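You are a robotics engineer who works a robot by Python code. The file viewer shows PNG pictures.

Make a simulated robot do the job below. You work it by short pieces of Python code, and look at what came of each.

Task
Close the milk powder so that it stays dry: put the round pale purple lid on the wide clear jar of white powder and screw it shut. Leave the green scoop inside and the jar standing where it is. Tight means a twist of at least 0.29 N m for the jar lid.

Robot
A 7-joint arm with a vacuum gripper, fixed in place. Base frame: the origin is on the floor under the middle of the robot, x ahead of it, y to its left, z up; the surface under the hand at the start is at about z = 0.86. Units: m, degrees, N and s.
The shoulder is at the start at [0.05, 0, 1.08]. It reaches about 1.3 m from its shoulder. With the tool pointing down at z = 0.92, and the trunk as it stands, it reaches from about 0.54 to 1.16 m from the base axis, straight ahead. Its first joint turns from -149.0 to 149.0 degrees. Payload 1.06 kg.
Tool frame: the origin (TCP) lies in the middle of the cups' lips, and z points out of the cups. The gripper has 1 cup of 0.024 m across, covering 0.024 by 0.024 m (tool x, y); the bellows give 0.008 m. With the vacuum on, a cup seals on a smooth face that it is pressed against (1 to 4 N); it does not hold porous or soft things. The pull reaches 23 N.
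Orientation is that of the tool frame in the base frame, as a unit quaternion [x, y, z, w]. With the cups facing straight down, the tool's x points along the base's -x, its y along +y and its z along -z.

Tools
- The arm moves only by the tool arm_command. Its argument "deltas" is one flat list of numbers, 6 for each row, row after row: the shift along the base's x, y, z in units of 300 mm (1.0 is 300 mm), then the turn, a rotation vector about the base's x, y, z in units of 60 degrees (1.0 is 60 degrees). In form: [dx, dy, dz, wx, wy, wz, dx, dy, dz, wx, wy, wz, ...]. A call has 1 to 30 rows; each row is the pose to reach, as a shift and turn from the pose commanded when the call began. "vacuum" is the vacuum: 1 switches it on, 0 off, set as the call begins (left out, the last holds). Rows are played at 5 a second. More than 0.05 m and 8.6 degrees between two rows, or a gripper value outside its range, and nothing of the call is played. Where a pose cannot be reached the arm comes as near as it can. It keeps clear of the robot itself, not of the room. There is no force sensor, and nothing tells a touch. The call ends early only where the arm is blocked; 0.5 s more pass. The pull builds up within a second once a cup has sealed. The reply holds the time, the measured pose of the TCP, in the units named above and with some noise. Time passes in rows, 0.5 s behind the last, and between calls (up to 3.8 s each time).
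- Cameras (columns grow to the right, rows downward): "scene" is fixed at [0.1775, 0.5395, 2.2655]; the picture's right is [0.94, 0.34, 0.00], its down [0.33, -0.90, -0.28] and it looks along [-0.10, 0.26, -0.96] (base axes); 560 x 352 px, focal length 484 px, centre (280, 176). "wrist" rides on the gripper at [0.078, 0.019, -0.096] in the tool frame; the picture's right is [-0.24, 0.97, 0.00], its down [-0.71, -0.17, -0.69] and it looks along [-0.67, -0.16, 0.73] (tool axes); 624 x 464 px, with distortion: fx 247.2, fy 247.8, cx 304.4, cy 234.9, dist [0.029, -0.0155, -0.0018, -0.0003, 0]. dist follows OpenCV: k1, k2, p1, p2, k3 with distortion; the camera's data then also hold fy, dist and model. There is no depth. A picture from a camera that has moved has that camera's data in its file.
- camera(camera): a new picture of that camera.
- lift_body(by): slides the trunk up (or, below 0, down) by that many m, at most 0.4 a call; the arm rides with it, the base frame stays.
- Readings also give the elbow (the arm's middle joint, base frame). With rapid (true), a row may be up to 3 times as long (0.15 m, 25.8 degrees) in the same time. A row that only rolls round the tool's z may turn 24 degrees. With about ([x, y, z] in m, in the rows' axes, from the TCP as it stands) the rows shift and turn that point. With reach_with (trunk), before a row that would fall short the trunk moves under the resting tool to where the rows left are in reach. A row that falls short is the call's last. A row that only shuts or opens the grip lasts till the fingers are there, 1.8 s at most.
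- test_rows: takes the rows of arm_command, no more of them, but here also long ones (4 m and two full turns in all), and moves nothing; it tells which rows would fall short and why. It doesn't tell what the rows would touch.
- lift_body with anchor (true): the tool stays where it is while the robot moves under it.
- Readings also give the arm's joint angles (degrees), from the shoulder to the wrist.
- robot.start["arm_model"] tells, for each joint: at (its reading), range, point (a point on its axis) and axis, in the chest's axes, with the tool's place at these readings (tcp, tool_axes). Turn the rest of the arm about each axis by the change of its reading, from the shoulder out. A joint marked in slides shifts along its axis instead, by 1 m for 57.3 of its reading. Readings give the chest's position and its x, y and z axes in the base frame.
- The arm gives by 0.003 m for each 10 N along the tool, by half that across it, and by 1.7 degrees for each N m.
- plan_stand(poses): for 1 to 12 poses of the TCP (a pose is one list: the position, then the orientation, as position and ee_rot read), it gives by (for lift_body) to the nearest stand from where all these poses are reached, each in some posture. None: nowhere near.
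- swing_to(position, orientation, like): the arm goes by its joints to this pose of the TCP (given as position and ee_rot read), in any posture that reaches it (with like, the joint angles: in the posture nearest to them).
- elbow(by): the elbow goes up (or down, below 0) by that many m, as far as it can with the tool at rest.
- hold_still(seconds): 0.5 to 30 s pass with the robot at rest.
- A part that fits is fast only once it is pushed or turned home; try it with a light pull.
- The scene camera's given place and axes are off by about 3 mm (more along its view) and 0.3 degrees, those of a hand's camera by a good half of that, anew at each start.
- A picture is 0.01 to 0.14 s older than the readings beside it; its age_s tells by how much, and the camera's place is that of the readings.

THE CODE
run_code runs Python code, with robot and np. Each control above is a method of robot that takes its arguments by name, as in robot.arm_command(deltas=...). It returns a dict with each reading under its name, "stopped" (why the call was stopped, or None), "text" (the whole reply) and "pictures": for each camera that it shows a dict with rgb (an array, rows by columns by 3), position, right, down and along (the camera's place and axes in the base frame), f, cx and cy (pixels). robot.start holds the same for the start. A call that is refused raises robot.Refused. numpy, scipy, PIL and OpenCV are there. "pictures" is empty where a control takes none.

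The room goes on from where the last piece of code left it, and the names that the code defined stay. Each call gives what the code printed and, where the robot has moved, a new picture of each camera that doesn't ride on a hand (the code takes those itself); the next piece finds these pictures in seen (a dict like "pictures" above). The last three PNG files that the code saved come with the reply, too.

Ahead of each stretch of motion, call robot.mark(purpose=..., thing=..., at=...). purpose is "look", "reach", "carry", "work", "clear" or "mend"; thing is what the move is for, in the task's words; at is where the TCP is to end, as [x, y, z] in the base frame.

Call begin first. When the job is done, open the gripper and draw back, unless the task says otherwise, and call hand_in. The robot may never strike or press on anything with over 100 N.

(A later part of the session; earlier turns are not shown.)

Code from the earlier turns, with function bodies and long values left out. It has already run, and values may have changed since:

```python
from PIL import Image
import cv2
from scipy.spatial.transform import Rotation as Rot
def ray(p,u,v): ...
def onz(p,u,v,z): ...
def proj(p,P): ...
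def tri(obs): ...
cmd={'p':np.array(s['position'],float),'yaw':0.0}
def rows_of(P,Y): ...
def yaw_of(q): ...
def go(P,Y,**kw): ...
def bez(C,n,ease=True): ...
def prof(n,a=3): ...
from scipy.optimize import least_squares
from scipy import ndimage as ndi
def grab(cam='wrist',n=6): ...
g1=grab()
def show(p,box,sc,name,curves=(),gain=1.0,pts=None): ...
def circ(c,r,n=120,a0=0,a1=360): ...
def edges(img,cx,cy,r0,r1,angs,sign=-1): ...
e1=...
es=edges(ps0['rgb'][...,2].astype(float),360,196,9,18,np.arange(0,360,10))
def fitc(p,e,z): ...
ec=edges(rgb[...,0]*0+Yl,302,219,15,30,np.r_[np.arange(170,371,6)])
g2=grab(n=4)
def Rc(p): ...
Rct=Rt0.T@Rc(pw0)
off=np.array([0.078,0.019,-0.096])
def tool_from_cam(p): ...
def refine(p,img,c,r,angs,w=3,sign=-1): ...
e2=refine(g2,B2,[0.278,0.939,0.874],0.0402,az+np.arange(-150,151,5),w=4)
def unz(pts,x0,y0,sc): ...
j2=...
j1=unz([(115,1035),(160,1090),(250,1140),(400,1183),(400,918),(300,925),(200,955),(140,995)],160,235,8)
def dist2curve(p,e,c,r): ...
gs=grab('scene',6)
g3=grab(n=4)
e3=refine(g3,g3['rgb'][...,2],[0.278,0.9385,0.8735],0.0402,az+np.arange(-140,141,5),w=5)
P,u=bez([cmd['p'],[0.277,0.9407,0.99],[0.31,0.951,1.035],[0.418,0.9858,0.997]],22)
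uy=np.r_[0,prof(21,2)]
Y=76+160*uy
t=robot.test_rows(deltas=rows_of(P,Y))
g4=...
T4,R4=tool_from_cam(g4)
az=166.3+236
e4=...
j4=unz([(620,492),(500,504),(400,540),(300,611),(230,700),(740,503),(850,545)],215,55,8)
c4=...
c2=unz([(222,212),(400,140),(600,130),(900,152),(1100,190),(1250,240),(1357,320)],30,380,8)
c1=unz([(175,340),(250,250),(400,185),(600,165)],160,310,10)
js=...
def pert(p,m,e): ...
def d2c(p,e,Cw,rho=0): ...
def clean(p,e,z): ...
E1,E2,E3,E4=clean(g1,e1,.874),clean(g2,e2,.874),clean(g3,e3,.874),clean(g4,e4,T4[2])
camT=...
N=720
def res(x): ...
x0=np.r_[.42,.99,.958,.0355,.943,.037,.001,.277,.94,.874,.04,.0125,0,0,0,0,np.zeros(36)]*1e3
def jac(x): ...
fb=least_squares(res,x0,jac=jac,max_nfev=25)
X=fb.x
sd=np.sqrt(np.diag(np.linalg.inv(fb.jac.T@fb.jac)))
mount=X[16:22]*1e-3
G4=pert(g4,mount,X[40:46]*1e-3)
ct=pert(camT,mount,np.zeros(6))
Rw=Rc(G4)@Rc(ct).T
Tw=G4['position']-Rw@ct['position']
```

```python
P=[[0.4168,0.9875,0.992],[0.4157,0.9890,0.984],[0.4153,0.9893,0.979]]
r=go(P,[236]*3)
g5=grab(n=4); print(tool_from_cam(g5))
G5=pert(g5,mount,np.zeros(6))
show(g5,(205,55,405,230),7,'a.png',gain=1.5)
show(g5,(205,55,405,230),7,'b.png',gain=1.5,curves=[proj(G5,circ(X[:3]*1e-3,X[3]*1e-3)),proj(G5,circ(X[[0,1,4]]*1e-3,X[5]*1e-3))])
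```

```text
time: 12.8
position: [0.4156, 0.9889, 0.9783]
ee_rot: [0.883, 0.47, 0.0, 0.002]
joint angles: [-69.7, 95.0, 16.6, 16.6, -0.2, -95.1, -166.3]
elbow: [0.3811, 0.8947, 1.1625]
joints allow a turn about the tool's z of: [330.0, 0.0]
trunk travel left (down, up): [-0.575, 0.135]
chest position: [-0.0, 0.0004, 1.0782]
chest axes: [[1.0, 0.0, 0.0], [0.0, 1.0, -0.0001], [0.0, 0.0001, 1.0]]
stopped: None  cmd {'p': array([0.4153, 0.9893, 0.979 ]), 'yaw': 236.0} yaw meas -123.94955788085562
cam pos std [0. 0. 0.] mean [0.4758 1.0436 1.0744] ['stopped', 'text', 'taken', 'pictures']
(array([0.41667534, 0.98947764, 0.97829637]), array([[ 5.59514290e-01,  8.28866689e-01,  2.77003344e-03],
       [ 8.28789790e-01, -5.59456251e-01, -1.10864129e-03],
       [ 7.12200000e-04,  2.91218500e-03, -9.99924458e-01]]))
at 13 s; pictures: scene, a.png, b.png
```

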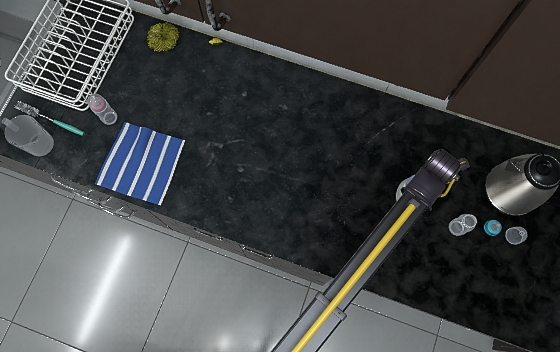

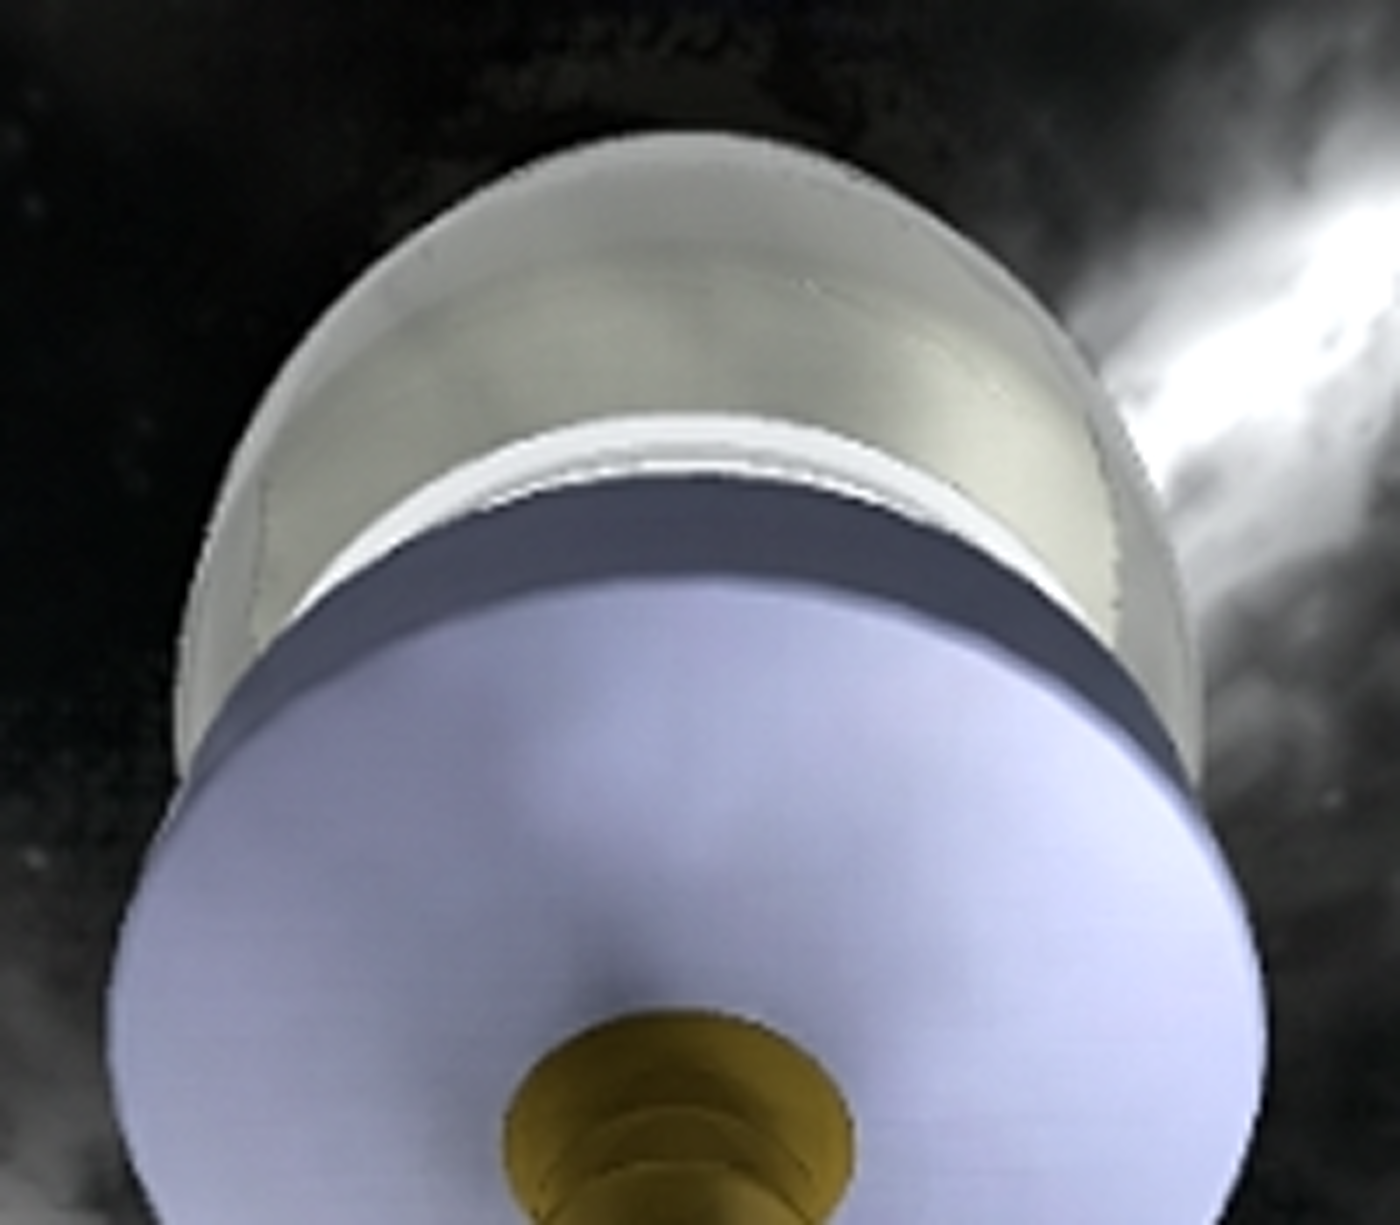

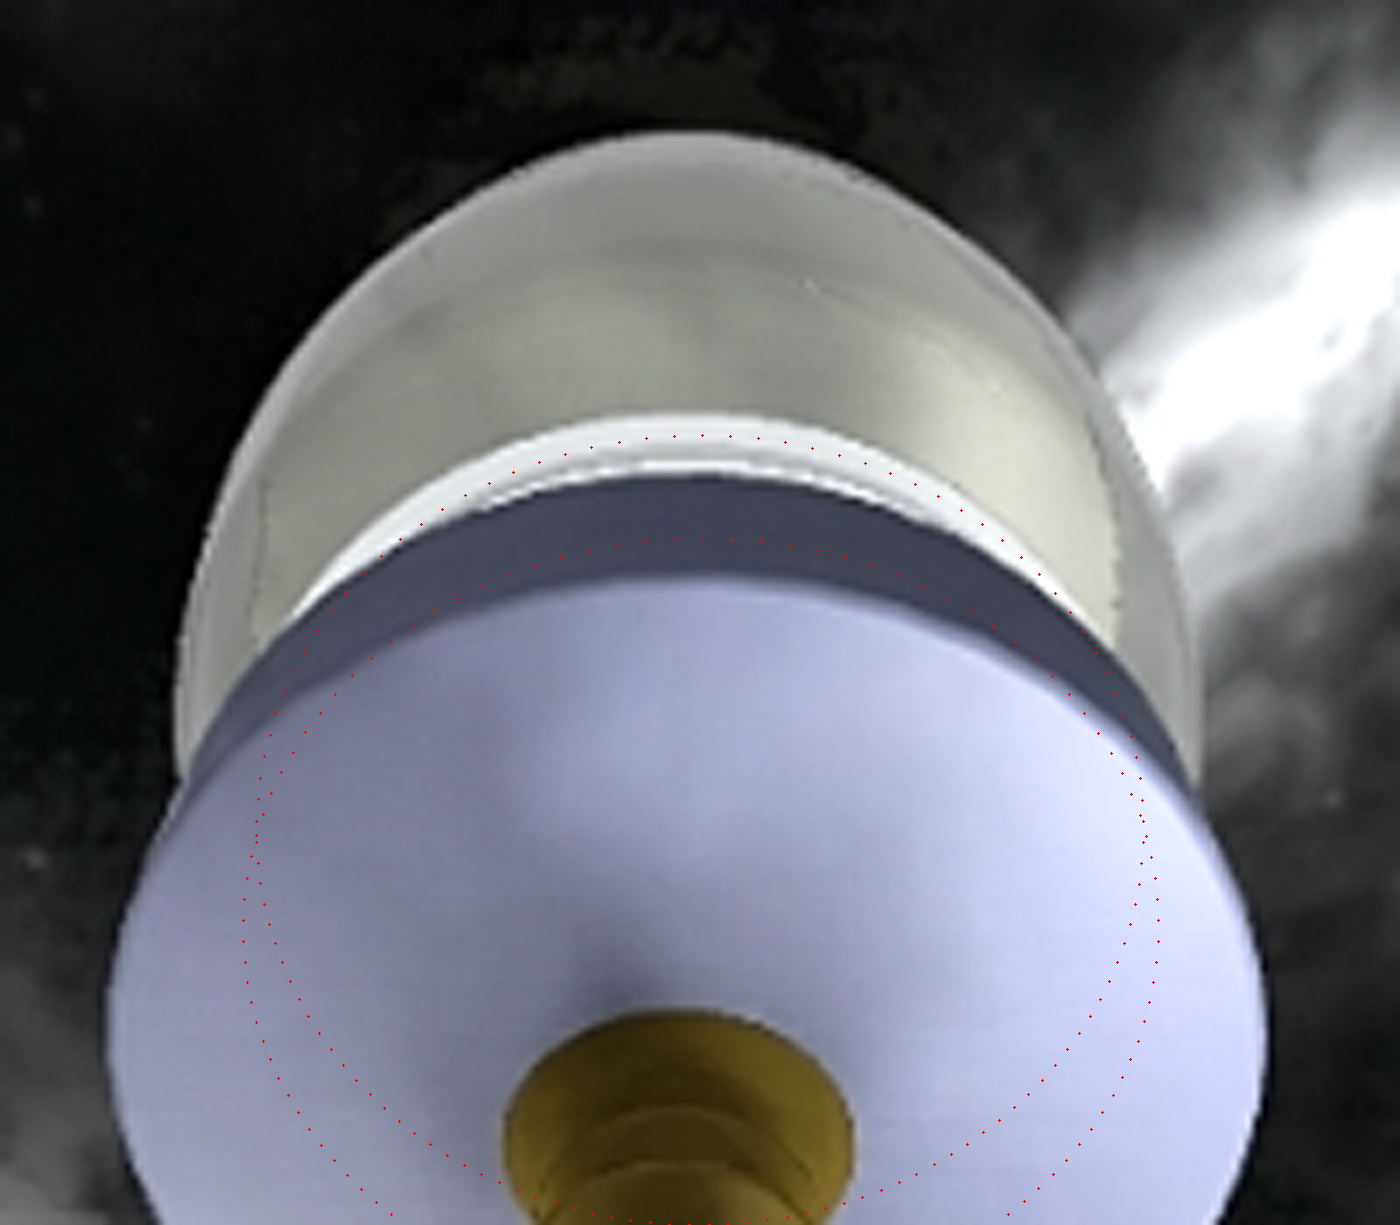

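```python
Rw=Rc(G5)@Rc(ct).T; Tw=G5['position']-Rw@ct['position']; lc=Tw+Rw@(X[13:16]*1e-3)
c5=refine(G5,g5['rgb'][...,2],X[[0,1,4]]*1e-3,0.0387,az+np.arange(-42,43,4),w=3)
f=least_squares(lambda v:d2c(G5,c5,circ([v[0]*1e-3,v[1]*1e-3,X[4]*1e-3],X[5]*1e-3,N),X[6]*1e-3),X[:2],diff_step=1e-4)
print('jar',f.x,np.std(f.fun),'lid',lc)
d=f.x*1e-3-lc[:2]; print(d)
if np.linalg.norm(d)<0.002:
    xy=cmd['p'][:2]+0.7*d
    r=go([[*xy,0.974],[*xy,0.969],[*xy,0.966],[*xy,0.9645]],[236]*4)
    g6=grab(n=4); print(tool_from_cam(g6))
    show(g6,(205,55,405,280),6,'a.png',gain=1.5)
```

```text
jar [416.94060379 988.83405671] 0.10382793939893972 lid [0.41711726 0.98887529 0.97764647]
[-1.76652308e-04 -4.12290887e-05]
time: 13.9
position: [0.4161, 0.9882, 0.966]
ee_rot: [0.883, 0.47, 0.001, 0.001]
joint angles: [-69.7, 94.3, 16.5, 16.5, -0.2, -94.3, -166.3]
elbow: [0.3826, 0.8958, 1.1494]
joints allow a turn about the tool's z of: [330.0, 0.0]
trunk travel left (down, up): [-0.575, 0.135]
chest position: [-0.0, 0.0002, 1.0783]
chest axes: [[1.0, -0.0001, 0.0], [0.0001, 1.0, 0.0001], [0.0, -0.0001, 1.0]]
stopped: None  cmd {'p': array([0.41517634, 0.98927114, 0.9645    ]), 'yaw': 236.0} yaw meas -123.94930392156428
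cam pos std [0.e+00 0.e+00 5.e-05] mean [0.4748  1.042   1.06135] ['stopped', 'text', 'taken', 'pictures']
(array([0.41563122, 0.98782987, 0.96529634]), array([[ 5.59377270e-01,  8.28910632e-01,  2.20778471e-03],
       [ 8.28951328e-01, -5.59417341e-01, -1.46729602e-03],
       [ 1.57545000e-04,  2.64969639e-03, -9.99906483e-01]]))
at 14 s; pictures: scene, a.png
```

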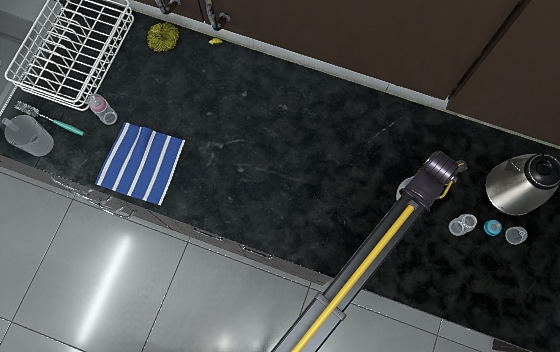

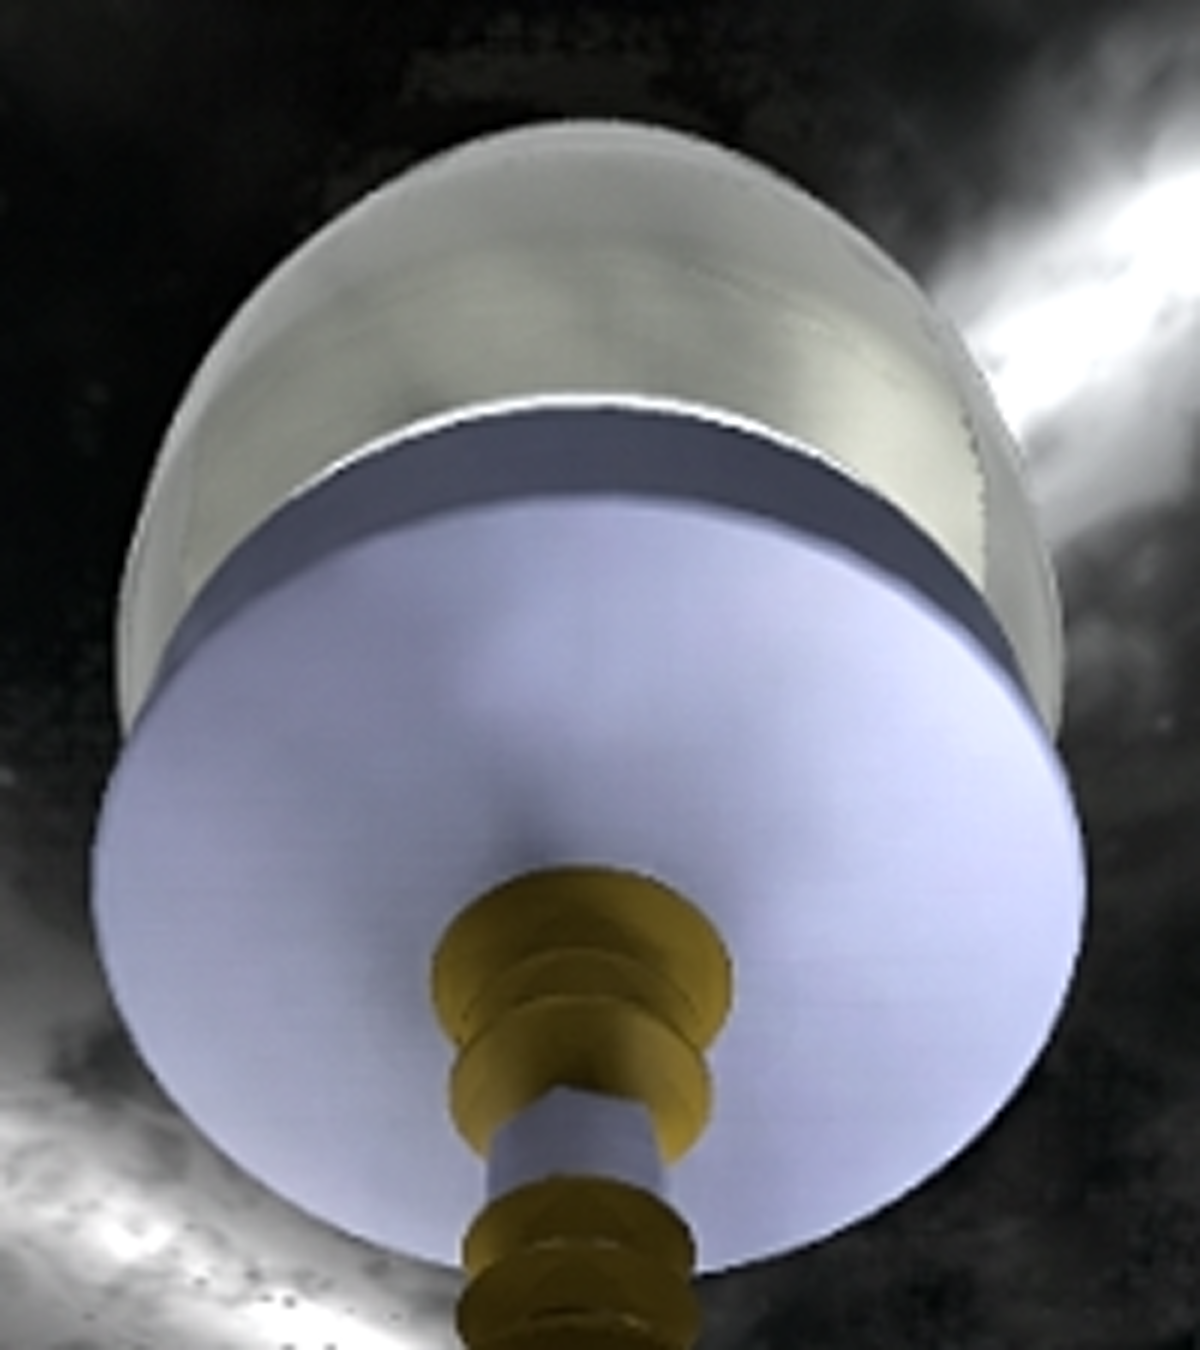

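```python
h=X[13:15]*1e-3
def ecc(yaw):
    R=Rot.from_euler('z',yaw,degrees=True).as_matrix()@np.diag([-1,1,-1.]); return (R@np.r_[h,0])[:2]
axis=cmd['p'][:2]+ecc(236)
def screwP(Y,Z,dy=0): return [[*(axis-ecc(y)+[0,dy]),z] for y,z in zip(Y,Z)]
robot.mark(purpose='work',thing='round pale purple lid',at=[0.417,0.988,0.962])
Y=np.r_[232,224,216,208,208-19*np.arange(1,9)]
Z=np.r_[0.963,0.9615,0.9602,0.9595,np.full(8,0.9595)]
try:
    r=go(screwP(Y,Z),Y)
except robot.Refused as e:
    print('refused',e)
    Pp=screwP(Y,Z); mid=axis-0.5*(ecc(208)+ecc(56))
    Pp=[[*(Pp[i][:2] if i<2 else mid),Z[i]] for i in range(len(Y))]
    r=go(Pp,Y)
g7=grab(n=4); print(tool_from_cam(g7))
show(g7,(205,55,405,280),6,'a.png',gain=1.5)
gs7=grab('scene',6); show(gs7,(385,145,485,225),10,'b.png')
```

```text
time: 17.0
position: [0.4161, 0.9877, 0.9616]
ee_rot: [-0.47, 0.883, 0.0, -0.001]
joint angles: [-69.7, 94.1, 16.5, 16.5, 0.1, -94.1, 13.5]
elbow: [0.381, 0.8924, 1.1465]
joints allow a turn about the tool's z of: [150.0, -180.0]
trunk travel left (down, up): [-0.575, 0.135]
chest position: [-0.0002, 0.0001, 1.0782]
chest axes: [[1.0, 0.0, 0.0002], [0.0, 1.0, 0.0003], [-0.0002, -0.0003, 1.0]]
stopped: None  cmd {'p': array([0.41605707, 0.98806798, 0.9595    ]), 'yaw': 56.0} yaw meas 56.050679622099935
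cam pos std [0.00000000e+00 0.00000000e+00 4.33012702e-05] mean [0.3572   0.9328   1.058525] ['stopped', 'text', 'taken', 'pictures']
(array([0.41649554, 0.98668253, 0.96238316]), array([[-5.59590715e-01, -8.28781841e-01, -1.03534640e-03],
       [-8.28746318e-01,  5.59646188e-01, -1.31676832e-03],
       [ 1.80395250e-03,  1.15170295e-04, -9.99988994e-01]]))
cam pos std [0. 0. 0.] mean [0.1775 0.5395 2.2655] ['stopped', 'text', 'taken', 'pictures']
at 18 s; pictures: scene, a.png, b.png
```

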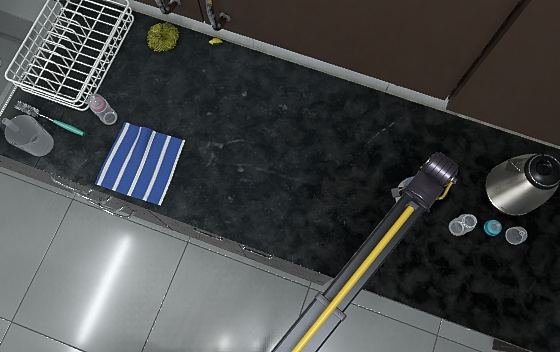

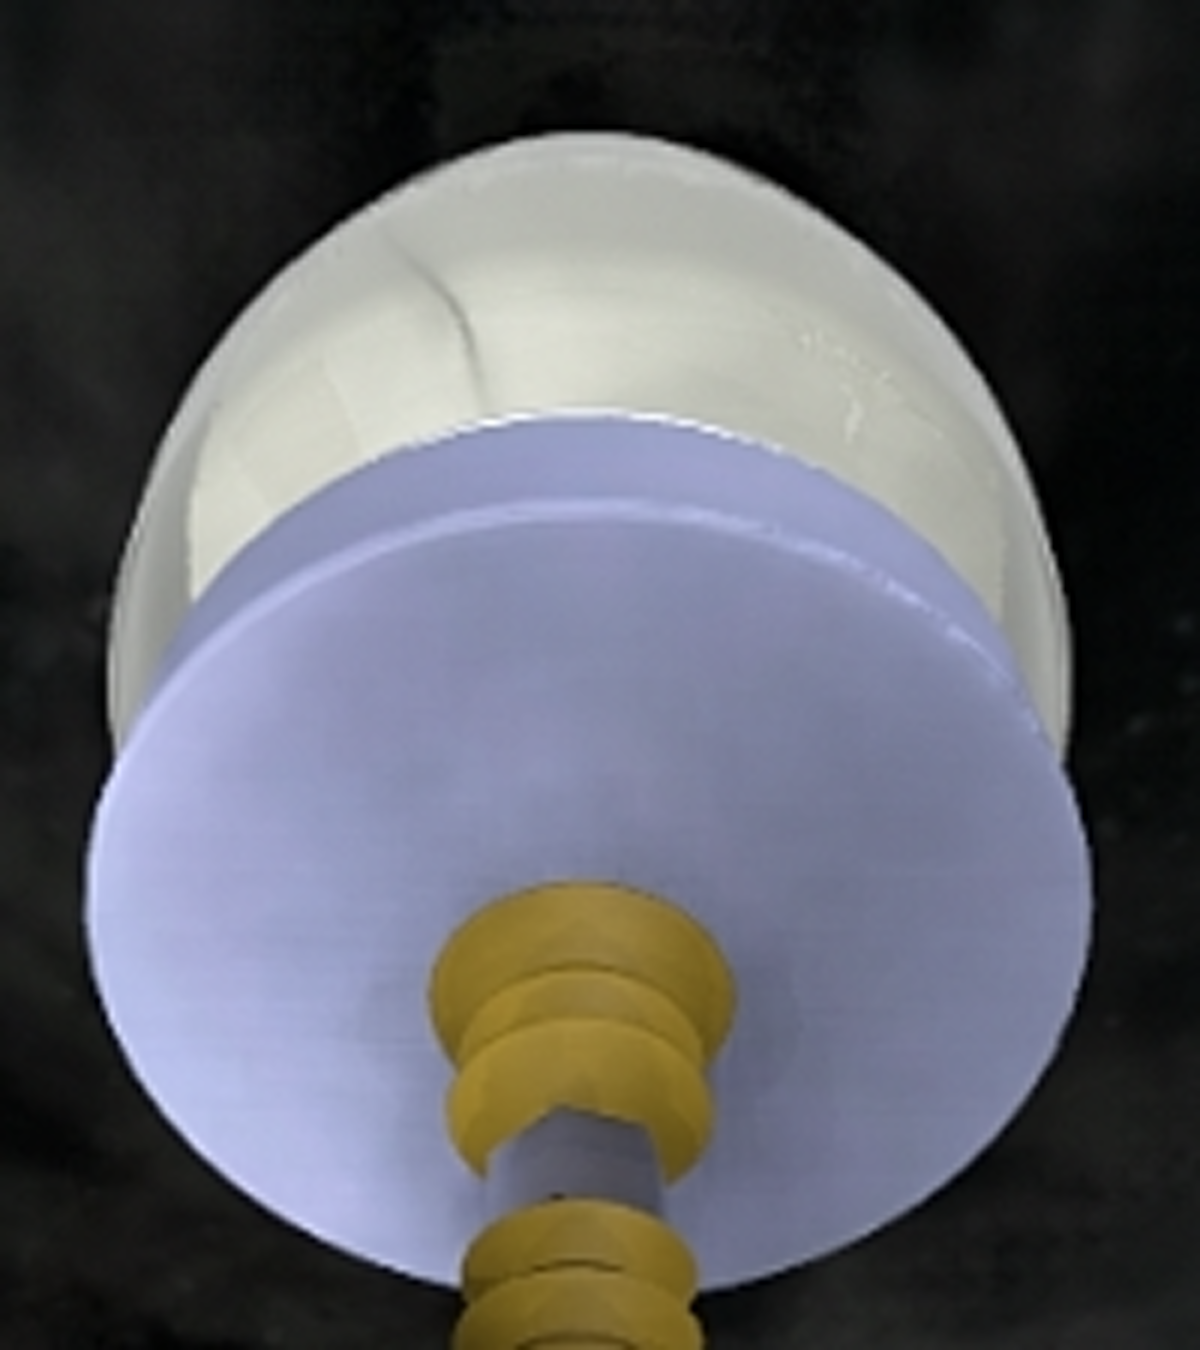

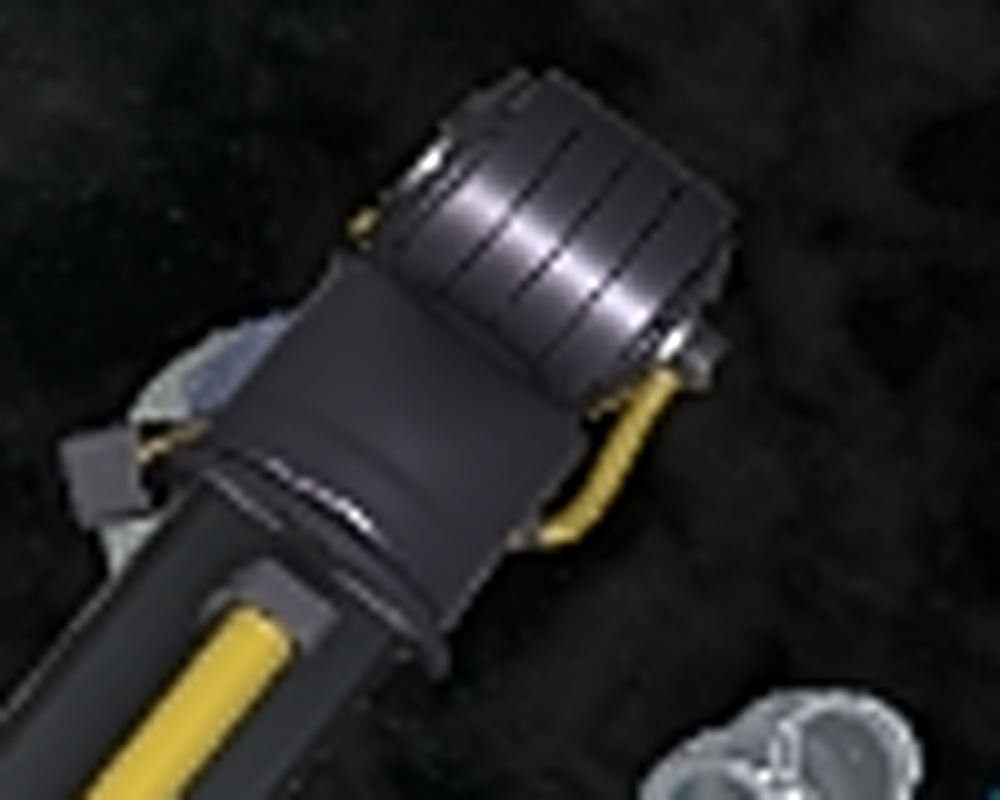

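```python
JC=np.array([0.4170,0.9880])
def azs(p,pts,z):
    Q=np.array([onz(p,u,v,z) for u,v in pts]); d=Q[:,:2]-JC
    return np.c_[np.degrees(np.arctan2(d[:,1],d[:,0]))%360,np.hypot(*d.T)*1e3].round(1).tolist()
G1=pert(g1,mount,X[22:28]*1e-3);G2=pert(g2,mount,X[28:34]*1e-3);SC=pert(gs,np.zeros(6),X[46:]*1e-3);G7=pert(g7,mount,np.zeros(6))
for z in (0.895,0.90,0.905):
    print(z)
    print(' scene',azs(SC,unz([(412,680),(410,765)],390,170,20),z))
    print(' g1',azs(G1,unz([(270,412),(350,430),(440,475),(520,495)],160,235,8),z))
    print(' g2',azs(G2,unz([(440,368),(530,395),(630,428)],30,260,6),z))
    print(' g7',azs(G7,unz([(385,235),(430,275),(460,320),(483,400)],205,55,6),z))
def cupstate(g):
    im=g['rgb'][...,0]-g['rgb'][...,2]
    e=edges(im,302,221,15,30,np.arange(170,371,6))
    f=least_squares(lambda v:d2c(ct,e,circ(v*1e-3,X[11]*1e-3,N)),[0.1,0.1,0.1],jac='3-point',diff_step=None,x_scale=1)
    return f.x.round(2)
def lidstate(g):
    T=np.array([0,0,-0.001])
    e=refine(ct,g['rgb'][...,2],T,0.0403,13.7+np.r_[np.arange(-140,-70,4),np.arange(72,141,4)],w=6)
    f=least_squares(lambda v:d2c(ct,e,circ(v*1e-3,X[10]*1e-3,N)),[0.1,0.1,0.1],jac='3-point',loss='soft_l1',f_scale=.3)
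    return f.x.round(2),np.std(f.fun).round(2)
for n_,g in (('g2',g2),('g3',g3),('g4',g4),('g5',g5),('g6',g6),('g7',g7)): print(n_,cupstate(g),lidstate(g) if n_!='g2' else '')
```

```text
0.895
 scene [[278.0, 25.8], [280.1, 38.4]]
 g1 [[291.7, 43.1], [291.6, 34.3], [304.0, 23.7], [313.6, 14.6]]
 g2 [[298.8, 42.0], [301.4, 32.6], [309.7, 21.8]]
 g7 [[249.1, 44.6], [246.0, 39.7], [244.6, 34.9], [247.0, 27.1]]
0.9
 scene [[275.7, 27.3], [278.4, 39.8]]
 g1 [[281.1, 43.4], [278.4, 35.1], [284.0, 23.6], [280.8, 14.5]]
 g2 [[281.7, 42.3], [279.6, 33.5], [276.7, 22.8]]
 g7 [[247.7, 45.5], [244.6, 40.8], [243.1, 36.1], [244.9, 28.5]]
0.905
 scene [[273.6, 28.7], [276.9, 41.1]]
 g1 [[270.9, 45.1], [266.4, 37.6], [266.1, 26.2], [255.2, 18.4]]
 g2 [[266.3, 46.2], [261.3, 38.6], [253.2, 29.7]]
 g7 [[246.3, 46.3], [243.3, 41.8], [241.7, 37.4], [243.0, 30.0]]
g2 [-0.16 -0.01 -0.24] 
g3 [-0.58 -0.12 -0.18] (array([0.13, 0.75, 0.55]), np.float64(0.13))
g4 [-0.58 -0.13 -0.38] (array([0.07, 0.76, 0.52]), np.float64(0.12))
g5 [-0.57 -0.12 -0.34] (array([0.06, 0.76, 0.61]), np.float64(0.14))
g6 [-0.6  -0.13 -0.37] (array([0.12, 0.78, 0.6 ]), np.float64(0.14))
g7 [-0.67 -0.16 -2.23] (array([ 0.11,  0.7 , -1.68]), np.float64(0.12))
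at 18 s; pictures: none, as the robot has not moved
```

```python
g7b=grab(n=2); print(cupstate(g7b),lidstate(g7b))
Y=np.array([56,56,56,48,32,16.]); Z=[0.956,0.952,0.949,0.949,0.949,0.949]
r=go(screwP(Y,Z),Y)
g8=grab(n=4); print(tool_from_cam(g8)); print(cupstate(g8),lidstate(g8))
show(g8,(195,55,415,290),6,'a.png',gain=1.4)
```

```text
cam pos std [0. 0. 0.] mean [0.3574 0.9336 1.0573] ['stopped', 'text', 'taken', 'pictures']
[-0.52 -0.12 -3.13] (array([ 0.14,  0.69, -2.39]), np.float64(0.12))
time: 24.3
position: [0.4158, 0.9871, 0.9575]
ee_rot: [-0.142, 0.99, 0.002, 0.002]
joint angles: [-69.7, 93.8, 16.5, 16.5, -0.1, -93.6, 53.4]
elbow: [0.3825, 0.8933, 1.1468]
joints allow a turn about the tool's z of: [110.0, -220.0]
trunk travel left (down, up): [-0.575, 0.135]
chest position: [-0.0011, -0.0012, 1.0807]
chest axes: [[1.0, 0.0, 0.0006], [0.0, 1.0, 0.0016], [-0.0006, -0.0016, 1.0]]
stopped: None  cmd {'p': array([0.41556736, 0.98792566, 0.949     ]), 'yaw': 16.0} yaw meas 16.32457916060805
cam pos std [0.00000000e+00 4.33012702e-05 1.47901995e-04] mean [0.3353   0.981525 1.053675] ['stopped', 'text', 'taken', 'pictures']
(array([0.41563232, 0.98536183, 0.95779943]), array([[-0.96012229, -0.2795667 ,  0.00136475],
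       [-0.27954962,  0.96014213,  0.00286108],
       [-0.00210863,  0.00238552, -0.99994498]]))
[-1.41 -0.36 -4.51] (array([ 0.26,  0.62, -5.29]), np.float64(0.1))
at 25 s; pictures: scene, a.png
```

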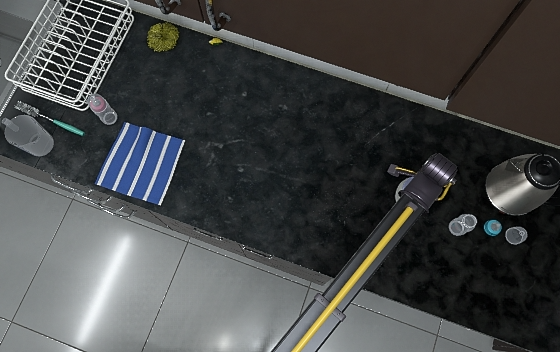

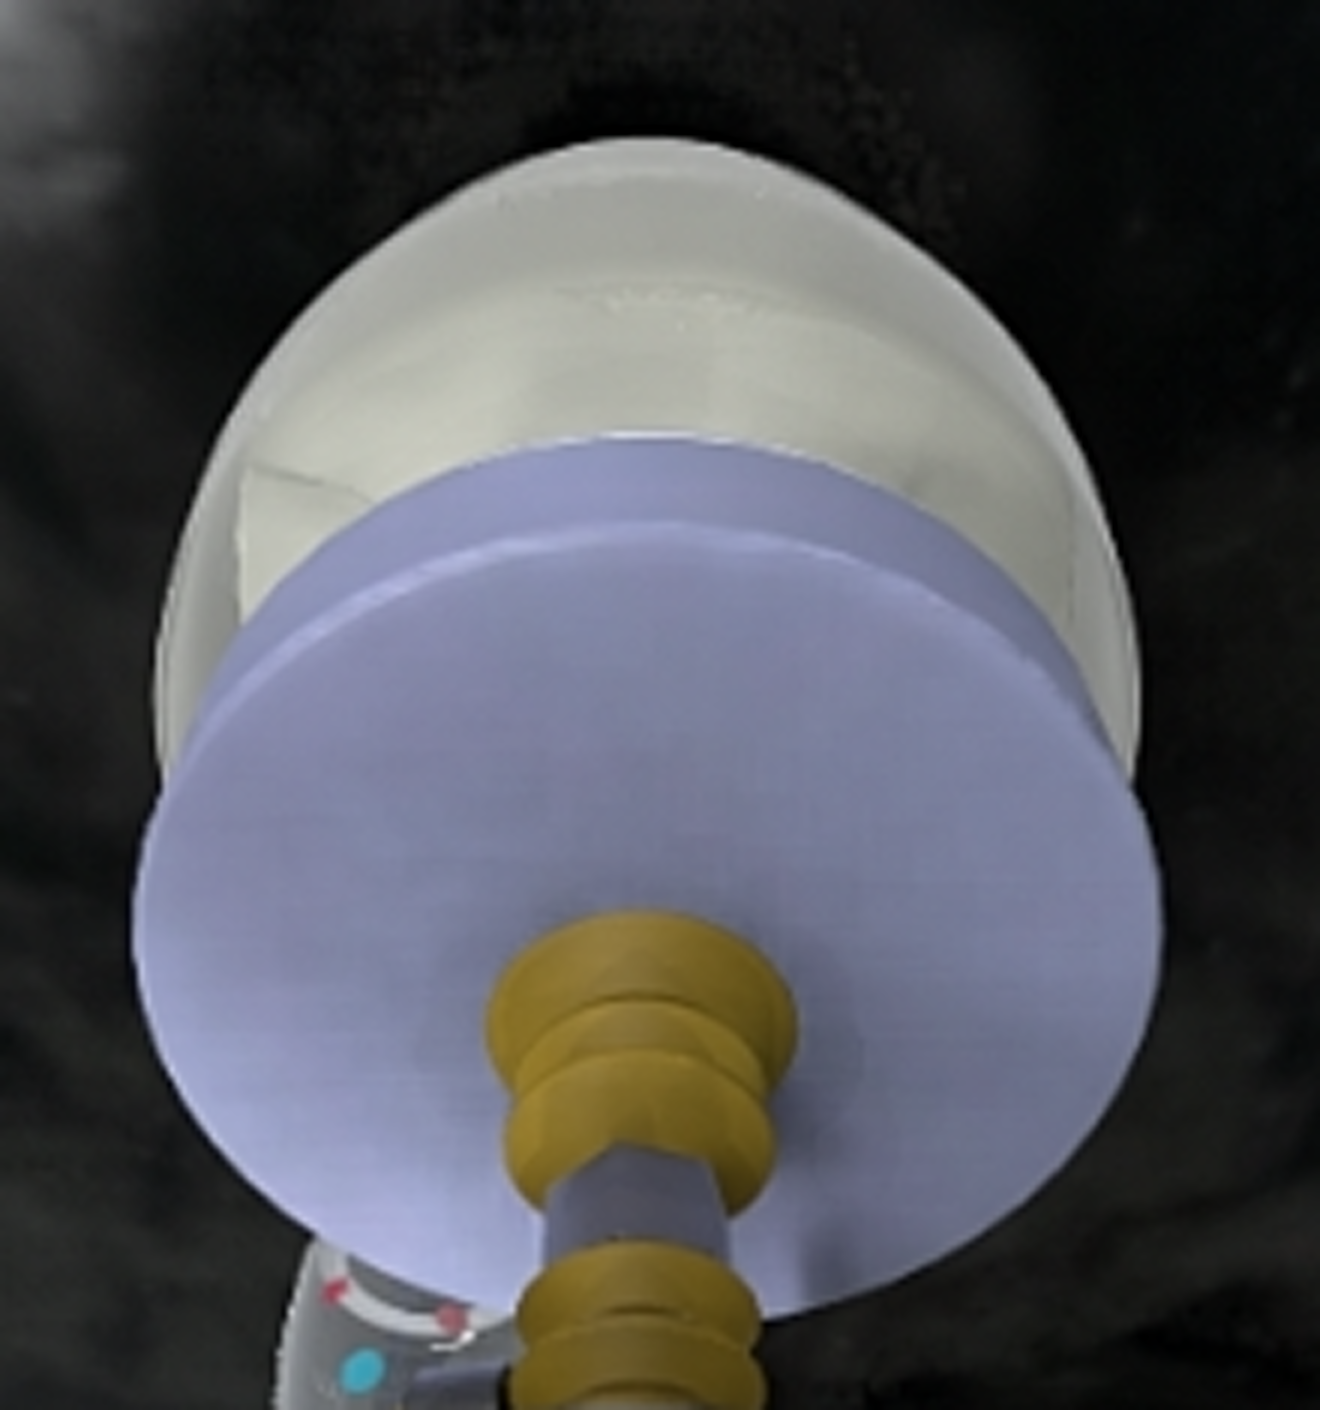

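```python
G8=pert(g8,mount,np.zeros(6))
print(' g8',azs(G8,unz([(255,468),(320,480),(370,498)],195,55,6),0.90))
def top(G,z=0.90,R=0.055,n=440,C=None):
    C=JC if C is None else C
    xs=np.linspace(-R,R,n); xx,yy=np.meshgrid(xs,-xs)
    q=proj(G,np.c_[xx.ravel()+C[0],yy.ravel()+C[1],np.full(n*n,z)]).astype(np.float32)
    im=cv2.remap(np.array(G['rgb'],np.float32),q[:,0].reshape(n,n),q[:,1].reshape(n,n),cv2.INTER_CUBIC)
    g=im.mean(2); hp=(g-cv2.GaussianBlur(g,(0,0),8))
    return np.clip(im,0,255).astype(np.uint8),np.clip(128+hp*14,0,255).astype(np.uint8)
def tops(Gs,name):
    a=[top(G) for G in Gs]
    Image.fromarray(np.vstack([np.hstack([x[0] for x in a]),np.hstack([np.dstack([x[1]]*3) for x in a])])).save(name)
G6=pert(g6,mount,np.zeros(6))
tops([G5,G6,G7,G8],'a.png')
```

```text
g8 [[245.8, 47.1], [243.2, 40.9], [241.9, 35.8]]
at 25 s; pictures: a.png
```

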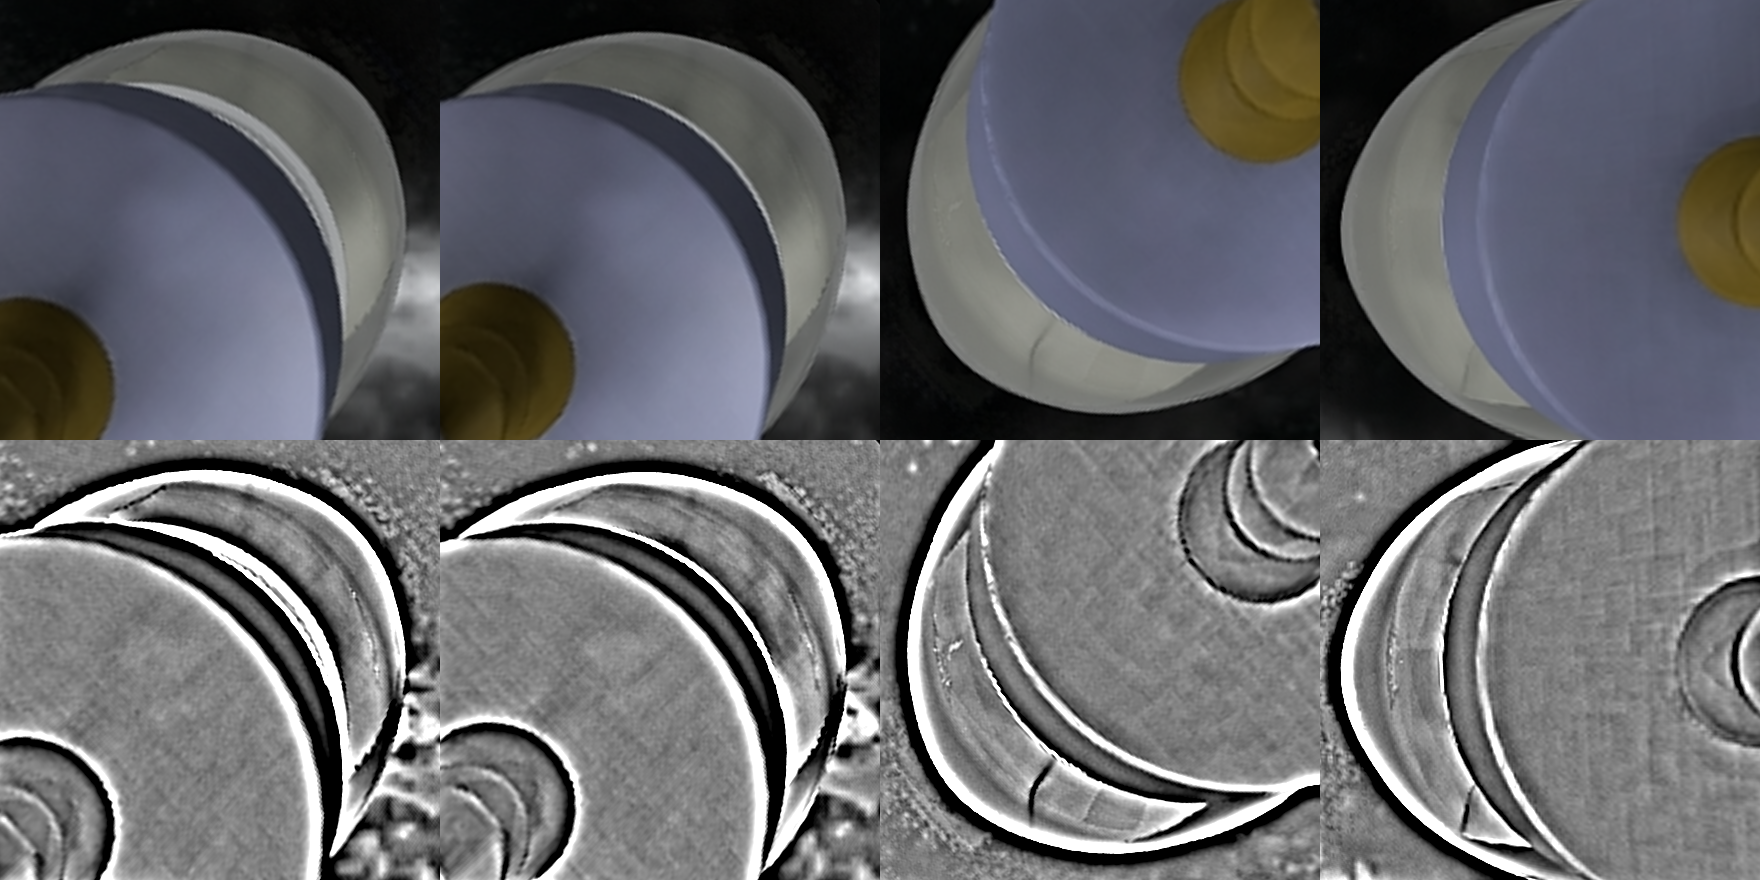

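```python
axis=axis+[0.0004,0.001]
Y=np.array([12,4,-14,-30,-38.]); Z=[0.9465,0.9445,0.9445,0.9445,0.9445]
r=go(screwP(Y,Z),Y)
g9=grab(n=4); T,R=tool_from_cam(g9); print(T,np.degrees(np.arctan2(-R[1,0],-R[0,0]))); print(cupstate(g9),lidstate(g9))
G9=pert(g9,mount,np.zeros(6))
show(g9,(195,55,415,290),5,'a.png',gain=1.4)
tops([G6,G7,G8,G9],'b.png')
```

```text
time: 29.8
position: [0.4139, 0.9863, 0.9549]
ee_rot: [0.322, 0.947, 0.003, 0.001]
joint angles: [-69.7, 93.6, 16.5, 16.5, -0.1, -93.4, 107.3]
elbow: [0.3829, 0.8956, 1.1397]
joints allow a turn about the tool's z of: [60.0, -280.0]
trunk travel left (down, up): [-0.575, 0.135]
chest position: [-0.0012, -0.0013, 1.0808]
chest axes: [[1.0, -0.0001, 0.0007], [0.0001, 1.0, 0.0017], [-0.0007, -0.0017, 1.0]]
stopped: None  cmd {'p': array([0.41538588, 0.98927223, 0.9445    ]), 'yaw': -38.0} yaw meas -37.558228873764996
cam pos std [0.00000000e+00 4.33012702e-05 0.00000000e+00] mean [0.3649   1.048775 1.0503  ] ['stopped', 'text', 'taken', 'pictures']
[0.4150771  0.98646122 0.95406434] -37.7174592958788
[-7.72 -1.88  3.99] (array([ 3.2 ,  1.07, -5.9 ]), np.float64(3.85))
at 30 s; pictures: scene, a.png, b.png
```

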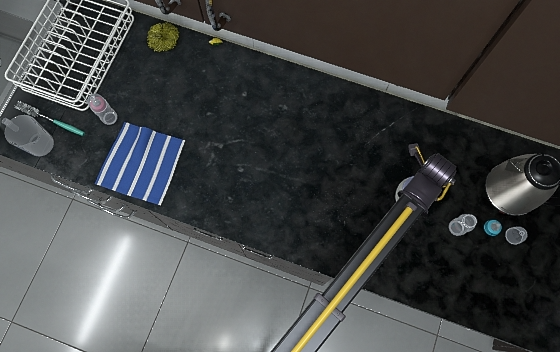

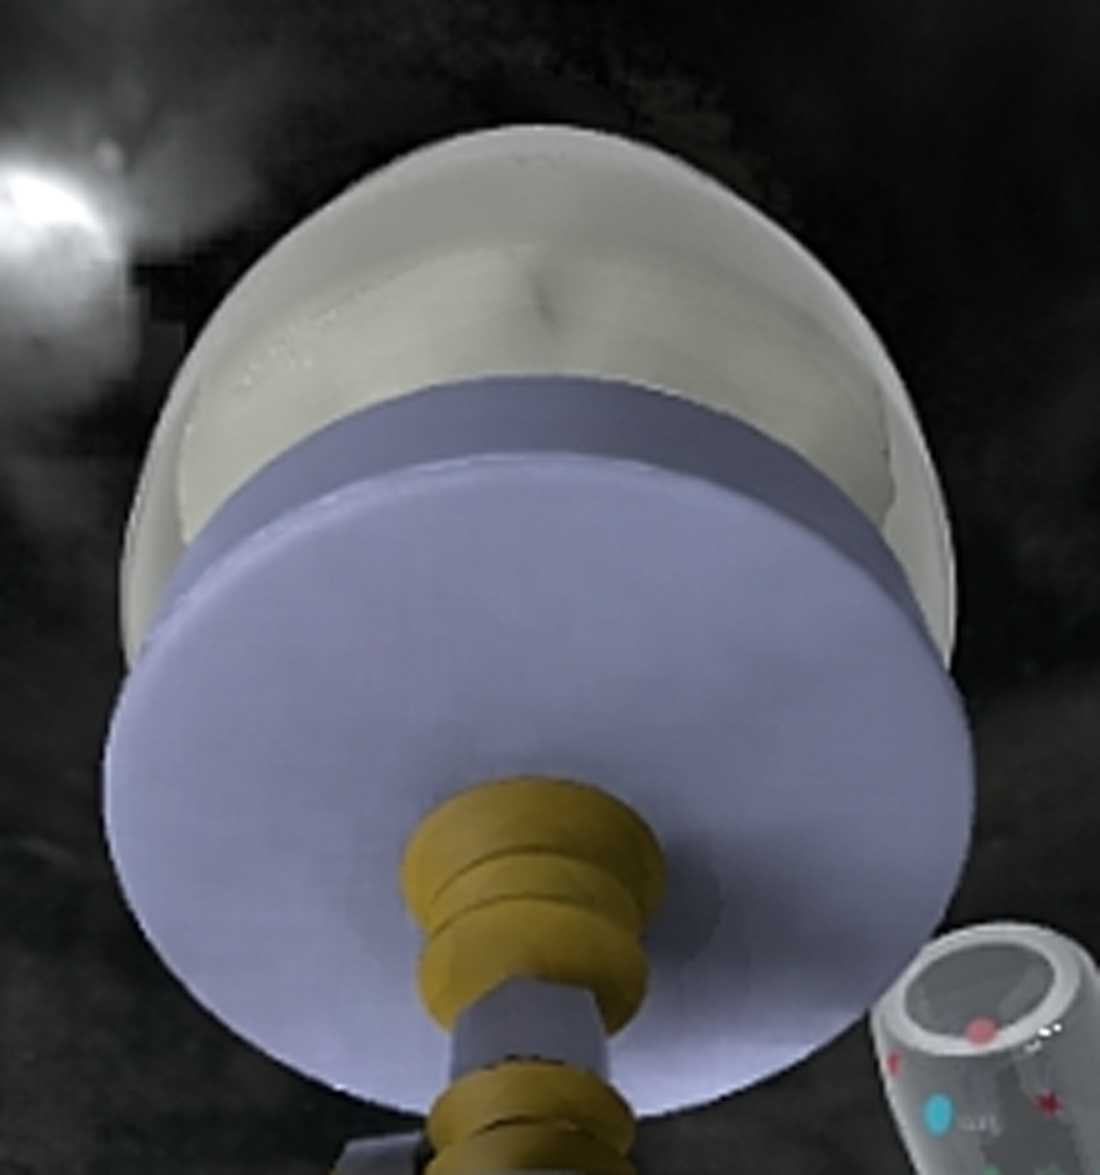

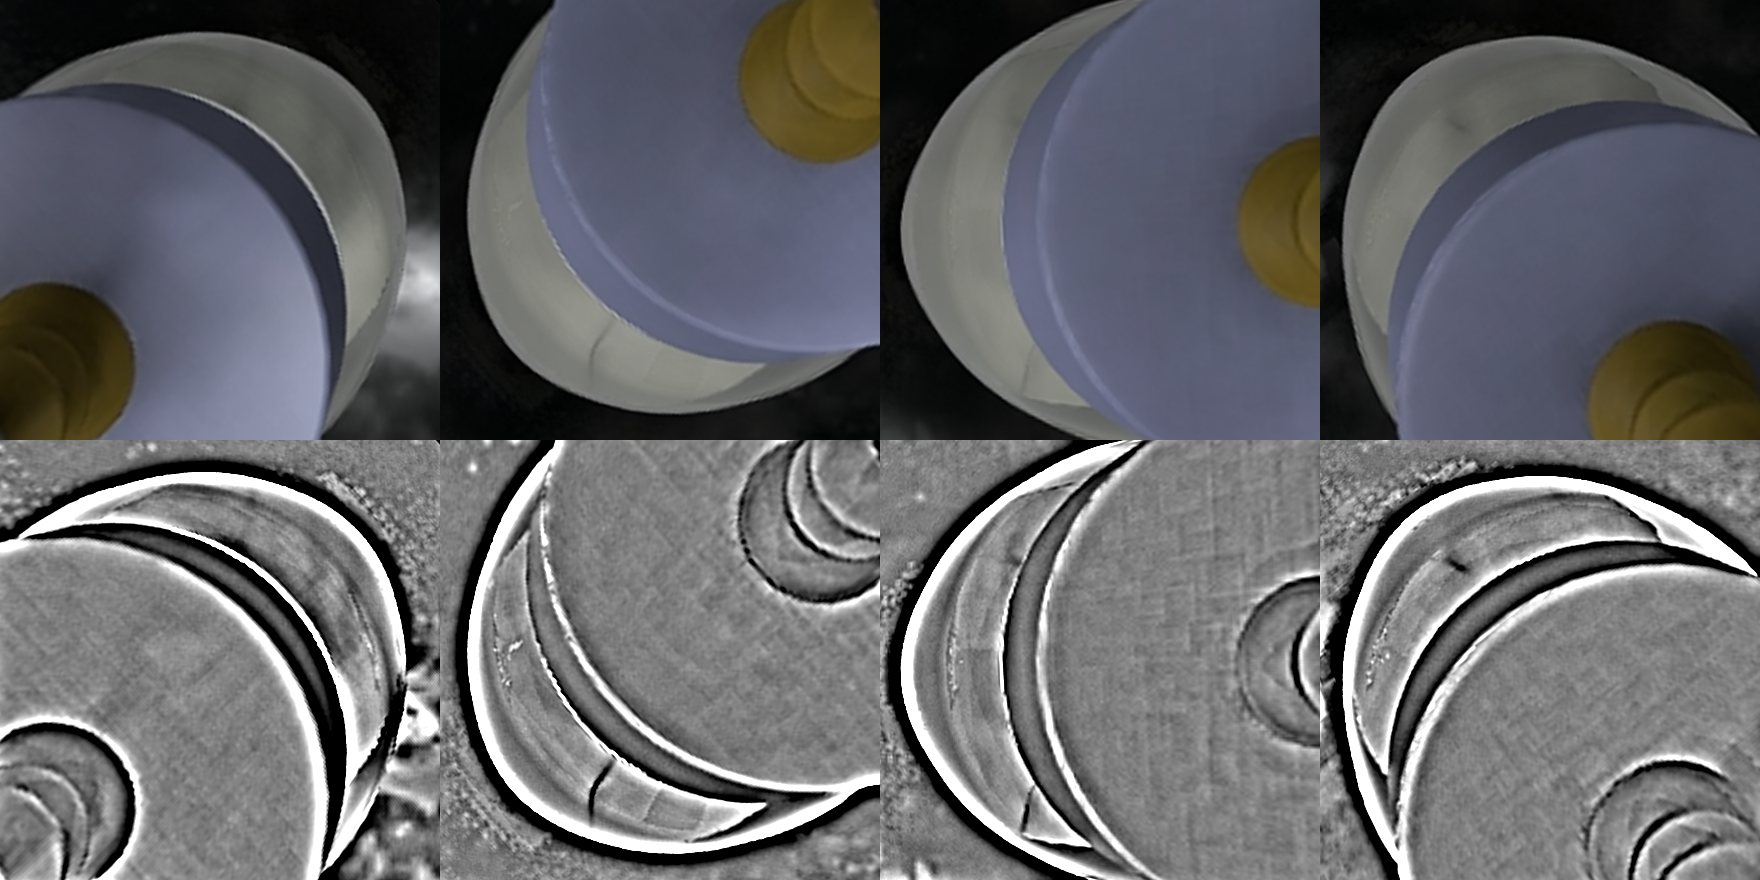

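```python
def lidstate(g,z0):
    v=np.array([0.1,0.7,z0*1e3])
    for w_ in (4,2):
        e=refine(ct,g['rgb'][...,2],v*1e-3,0.0403,13.7+np.r_[np.arange(-140,-70,3),np.arange(72,141,3)],w=w_)
        f=least_squares(lambda v:d2c(ct,e,circ(v*1e-3,X[10]*1e-3,N)),v,jac='3-point',loss='soft_l1',f_scale=.2); v=f.x
    return f.x.round(2),np.median(np.abs(f.fun)).round(2)
def jarstate(g):
    # silhouette points of the jar body, as pixels
    im=g['rgb'].mean(2); out=[]
    col=im[60:110,300:306].mean(1); gr=ndi.gaussian_filter1d(np.interp(np.arange(0,49,.05),np.arange(50),col),12,order=1); 
    return 60+np.argmax(gr)*.05
for n_,g,z0 in (('g4',g4,0),('g6',g6,0),('g7',g7,-.002),('g7b',g7b,-.0025),('g8',g8,-.005),('g9',g9,-.008)):
    ls=lidstate(g,z0); print(n_,ls,'lid top z',round(tool_from_cam(g)[0][2]-ls[0][2]*1e-3,4),'jar foot row',jarstate(g))
# skirt strips
def skirt(g,z):
    a=np.radians(np.linspace(-60,60,1200)+13.7); zz=np.linspace(-0.003,0.022,100)
    A,Zz=np.meshgrid(a,zz); q=proj(ct,np.c_[0.0001+0.0403*np.cos(A.ravel()),0.0007+0.0403*np.sin(A.ravel()),z+Zz.ravel()]).astype(np.float32)
    im=cv2.remap(np.array(g['rgb'],np.float32),q[:,0].reshape(A.shape),q[:,1].reshape(A.shape),cv2.INTER_CUBIC); return np.clip(im*1.5,0,255).astype(np.uint8)
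Image.fromarray(np.vstack([skirt(g,lidstate(g,z0)[0][2]*1e-3) for g,z0 in ((g3,0),(g6,0),(g7,-.002),(g8,-.005),(g9,-.008))])).resize((1500,1000)).save('a.png')
```

```text
g4 (array([0.09, 0.76, 0.53]), np.float64(0.08)) lid top z 0.995 jar foot row 67.8
g6 (array([0.14, 0.77, 0.58]), np.float64(0.11)) lid top z 0.9647 jar foot row 74.65
g7 (array([ 0.09,  0.69, -1.66]), np.float64(0.06)) lid top z 0.964 jar foot row 76.6
g7b (array([ 0.12,  0.7 , -2.37]), np.float64(0.06)) lid top z 0.9635 jar foot row 76.7
g8 (array([ 0.18,  0.6 , -5.28]), np.float64(0.06)) lid top z 0.9631 jar foot row 77.5
g9 (array([-0.  ,  0.52, -7.96]), np.float64(0.1)) lid top z 0.962 jar foot row 79.5
at 30 s; pictures: a.png
```

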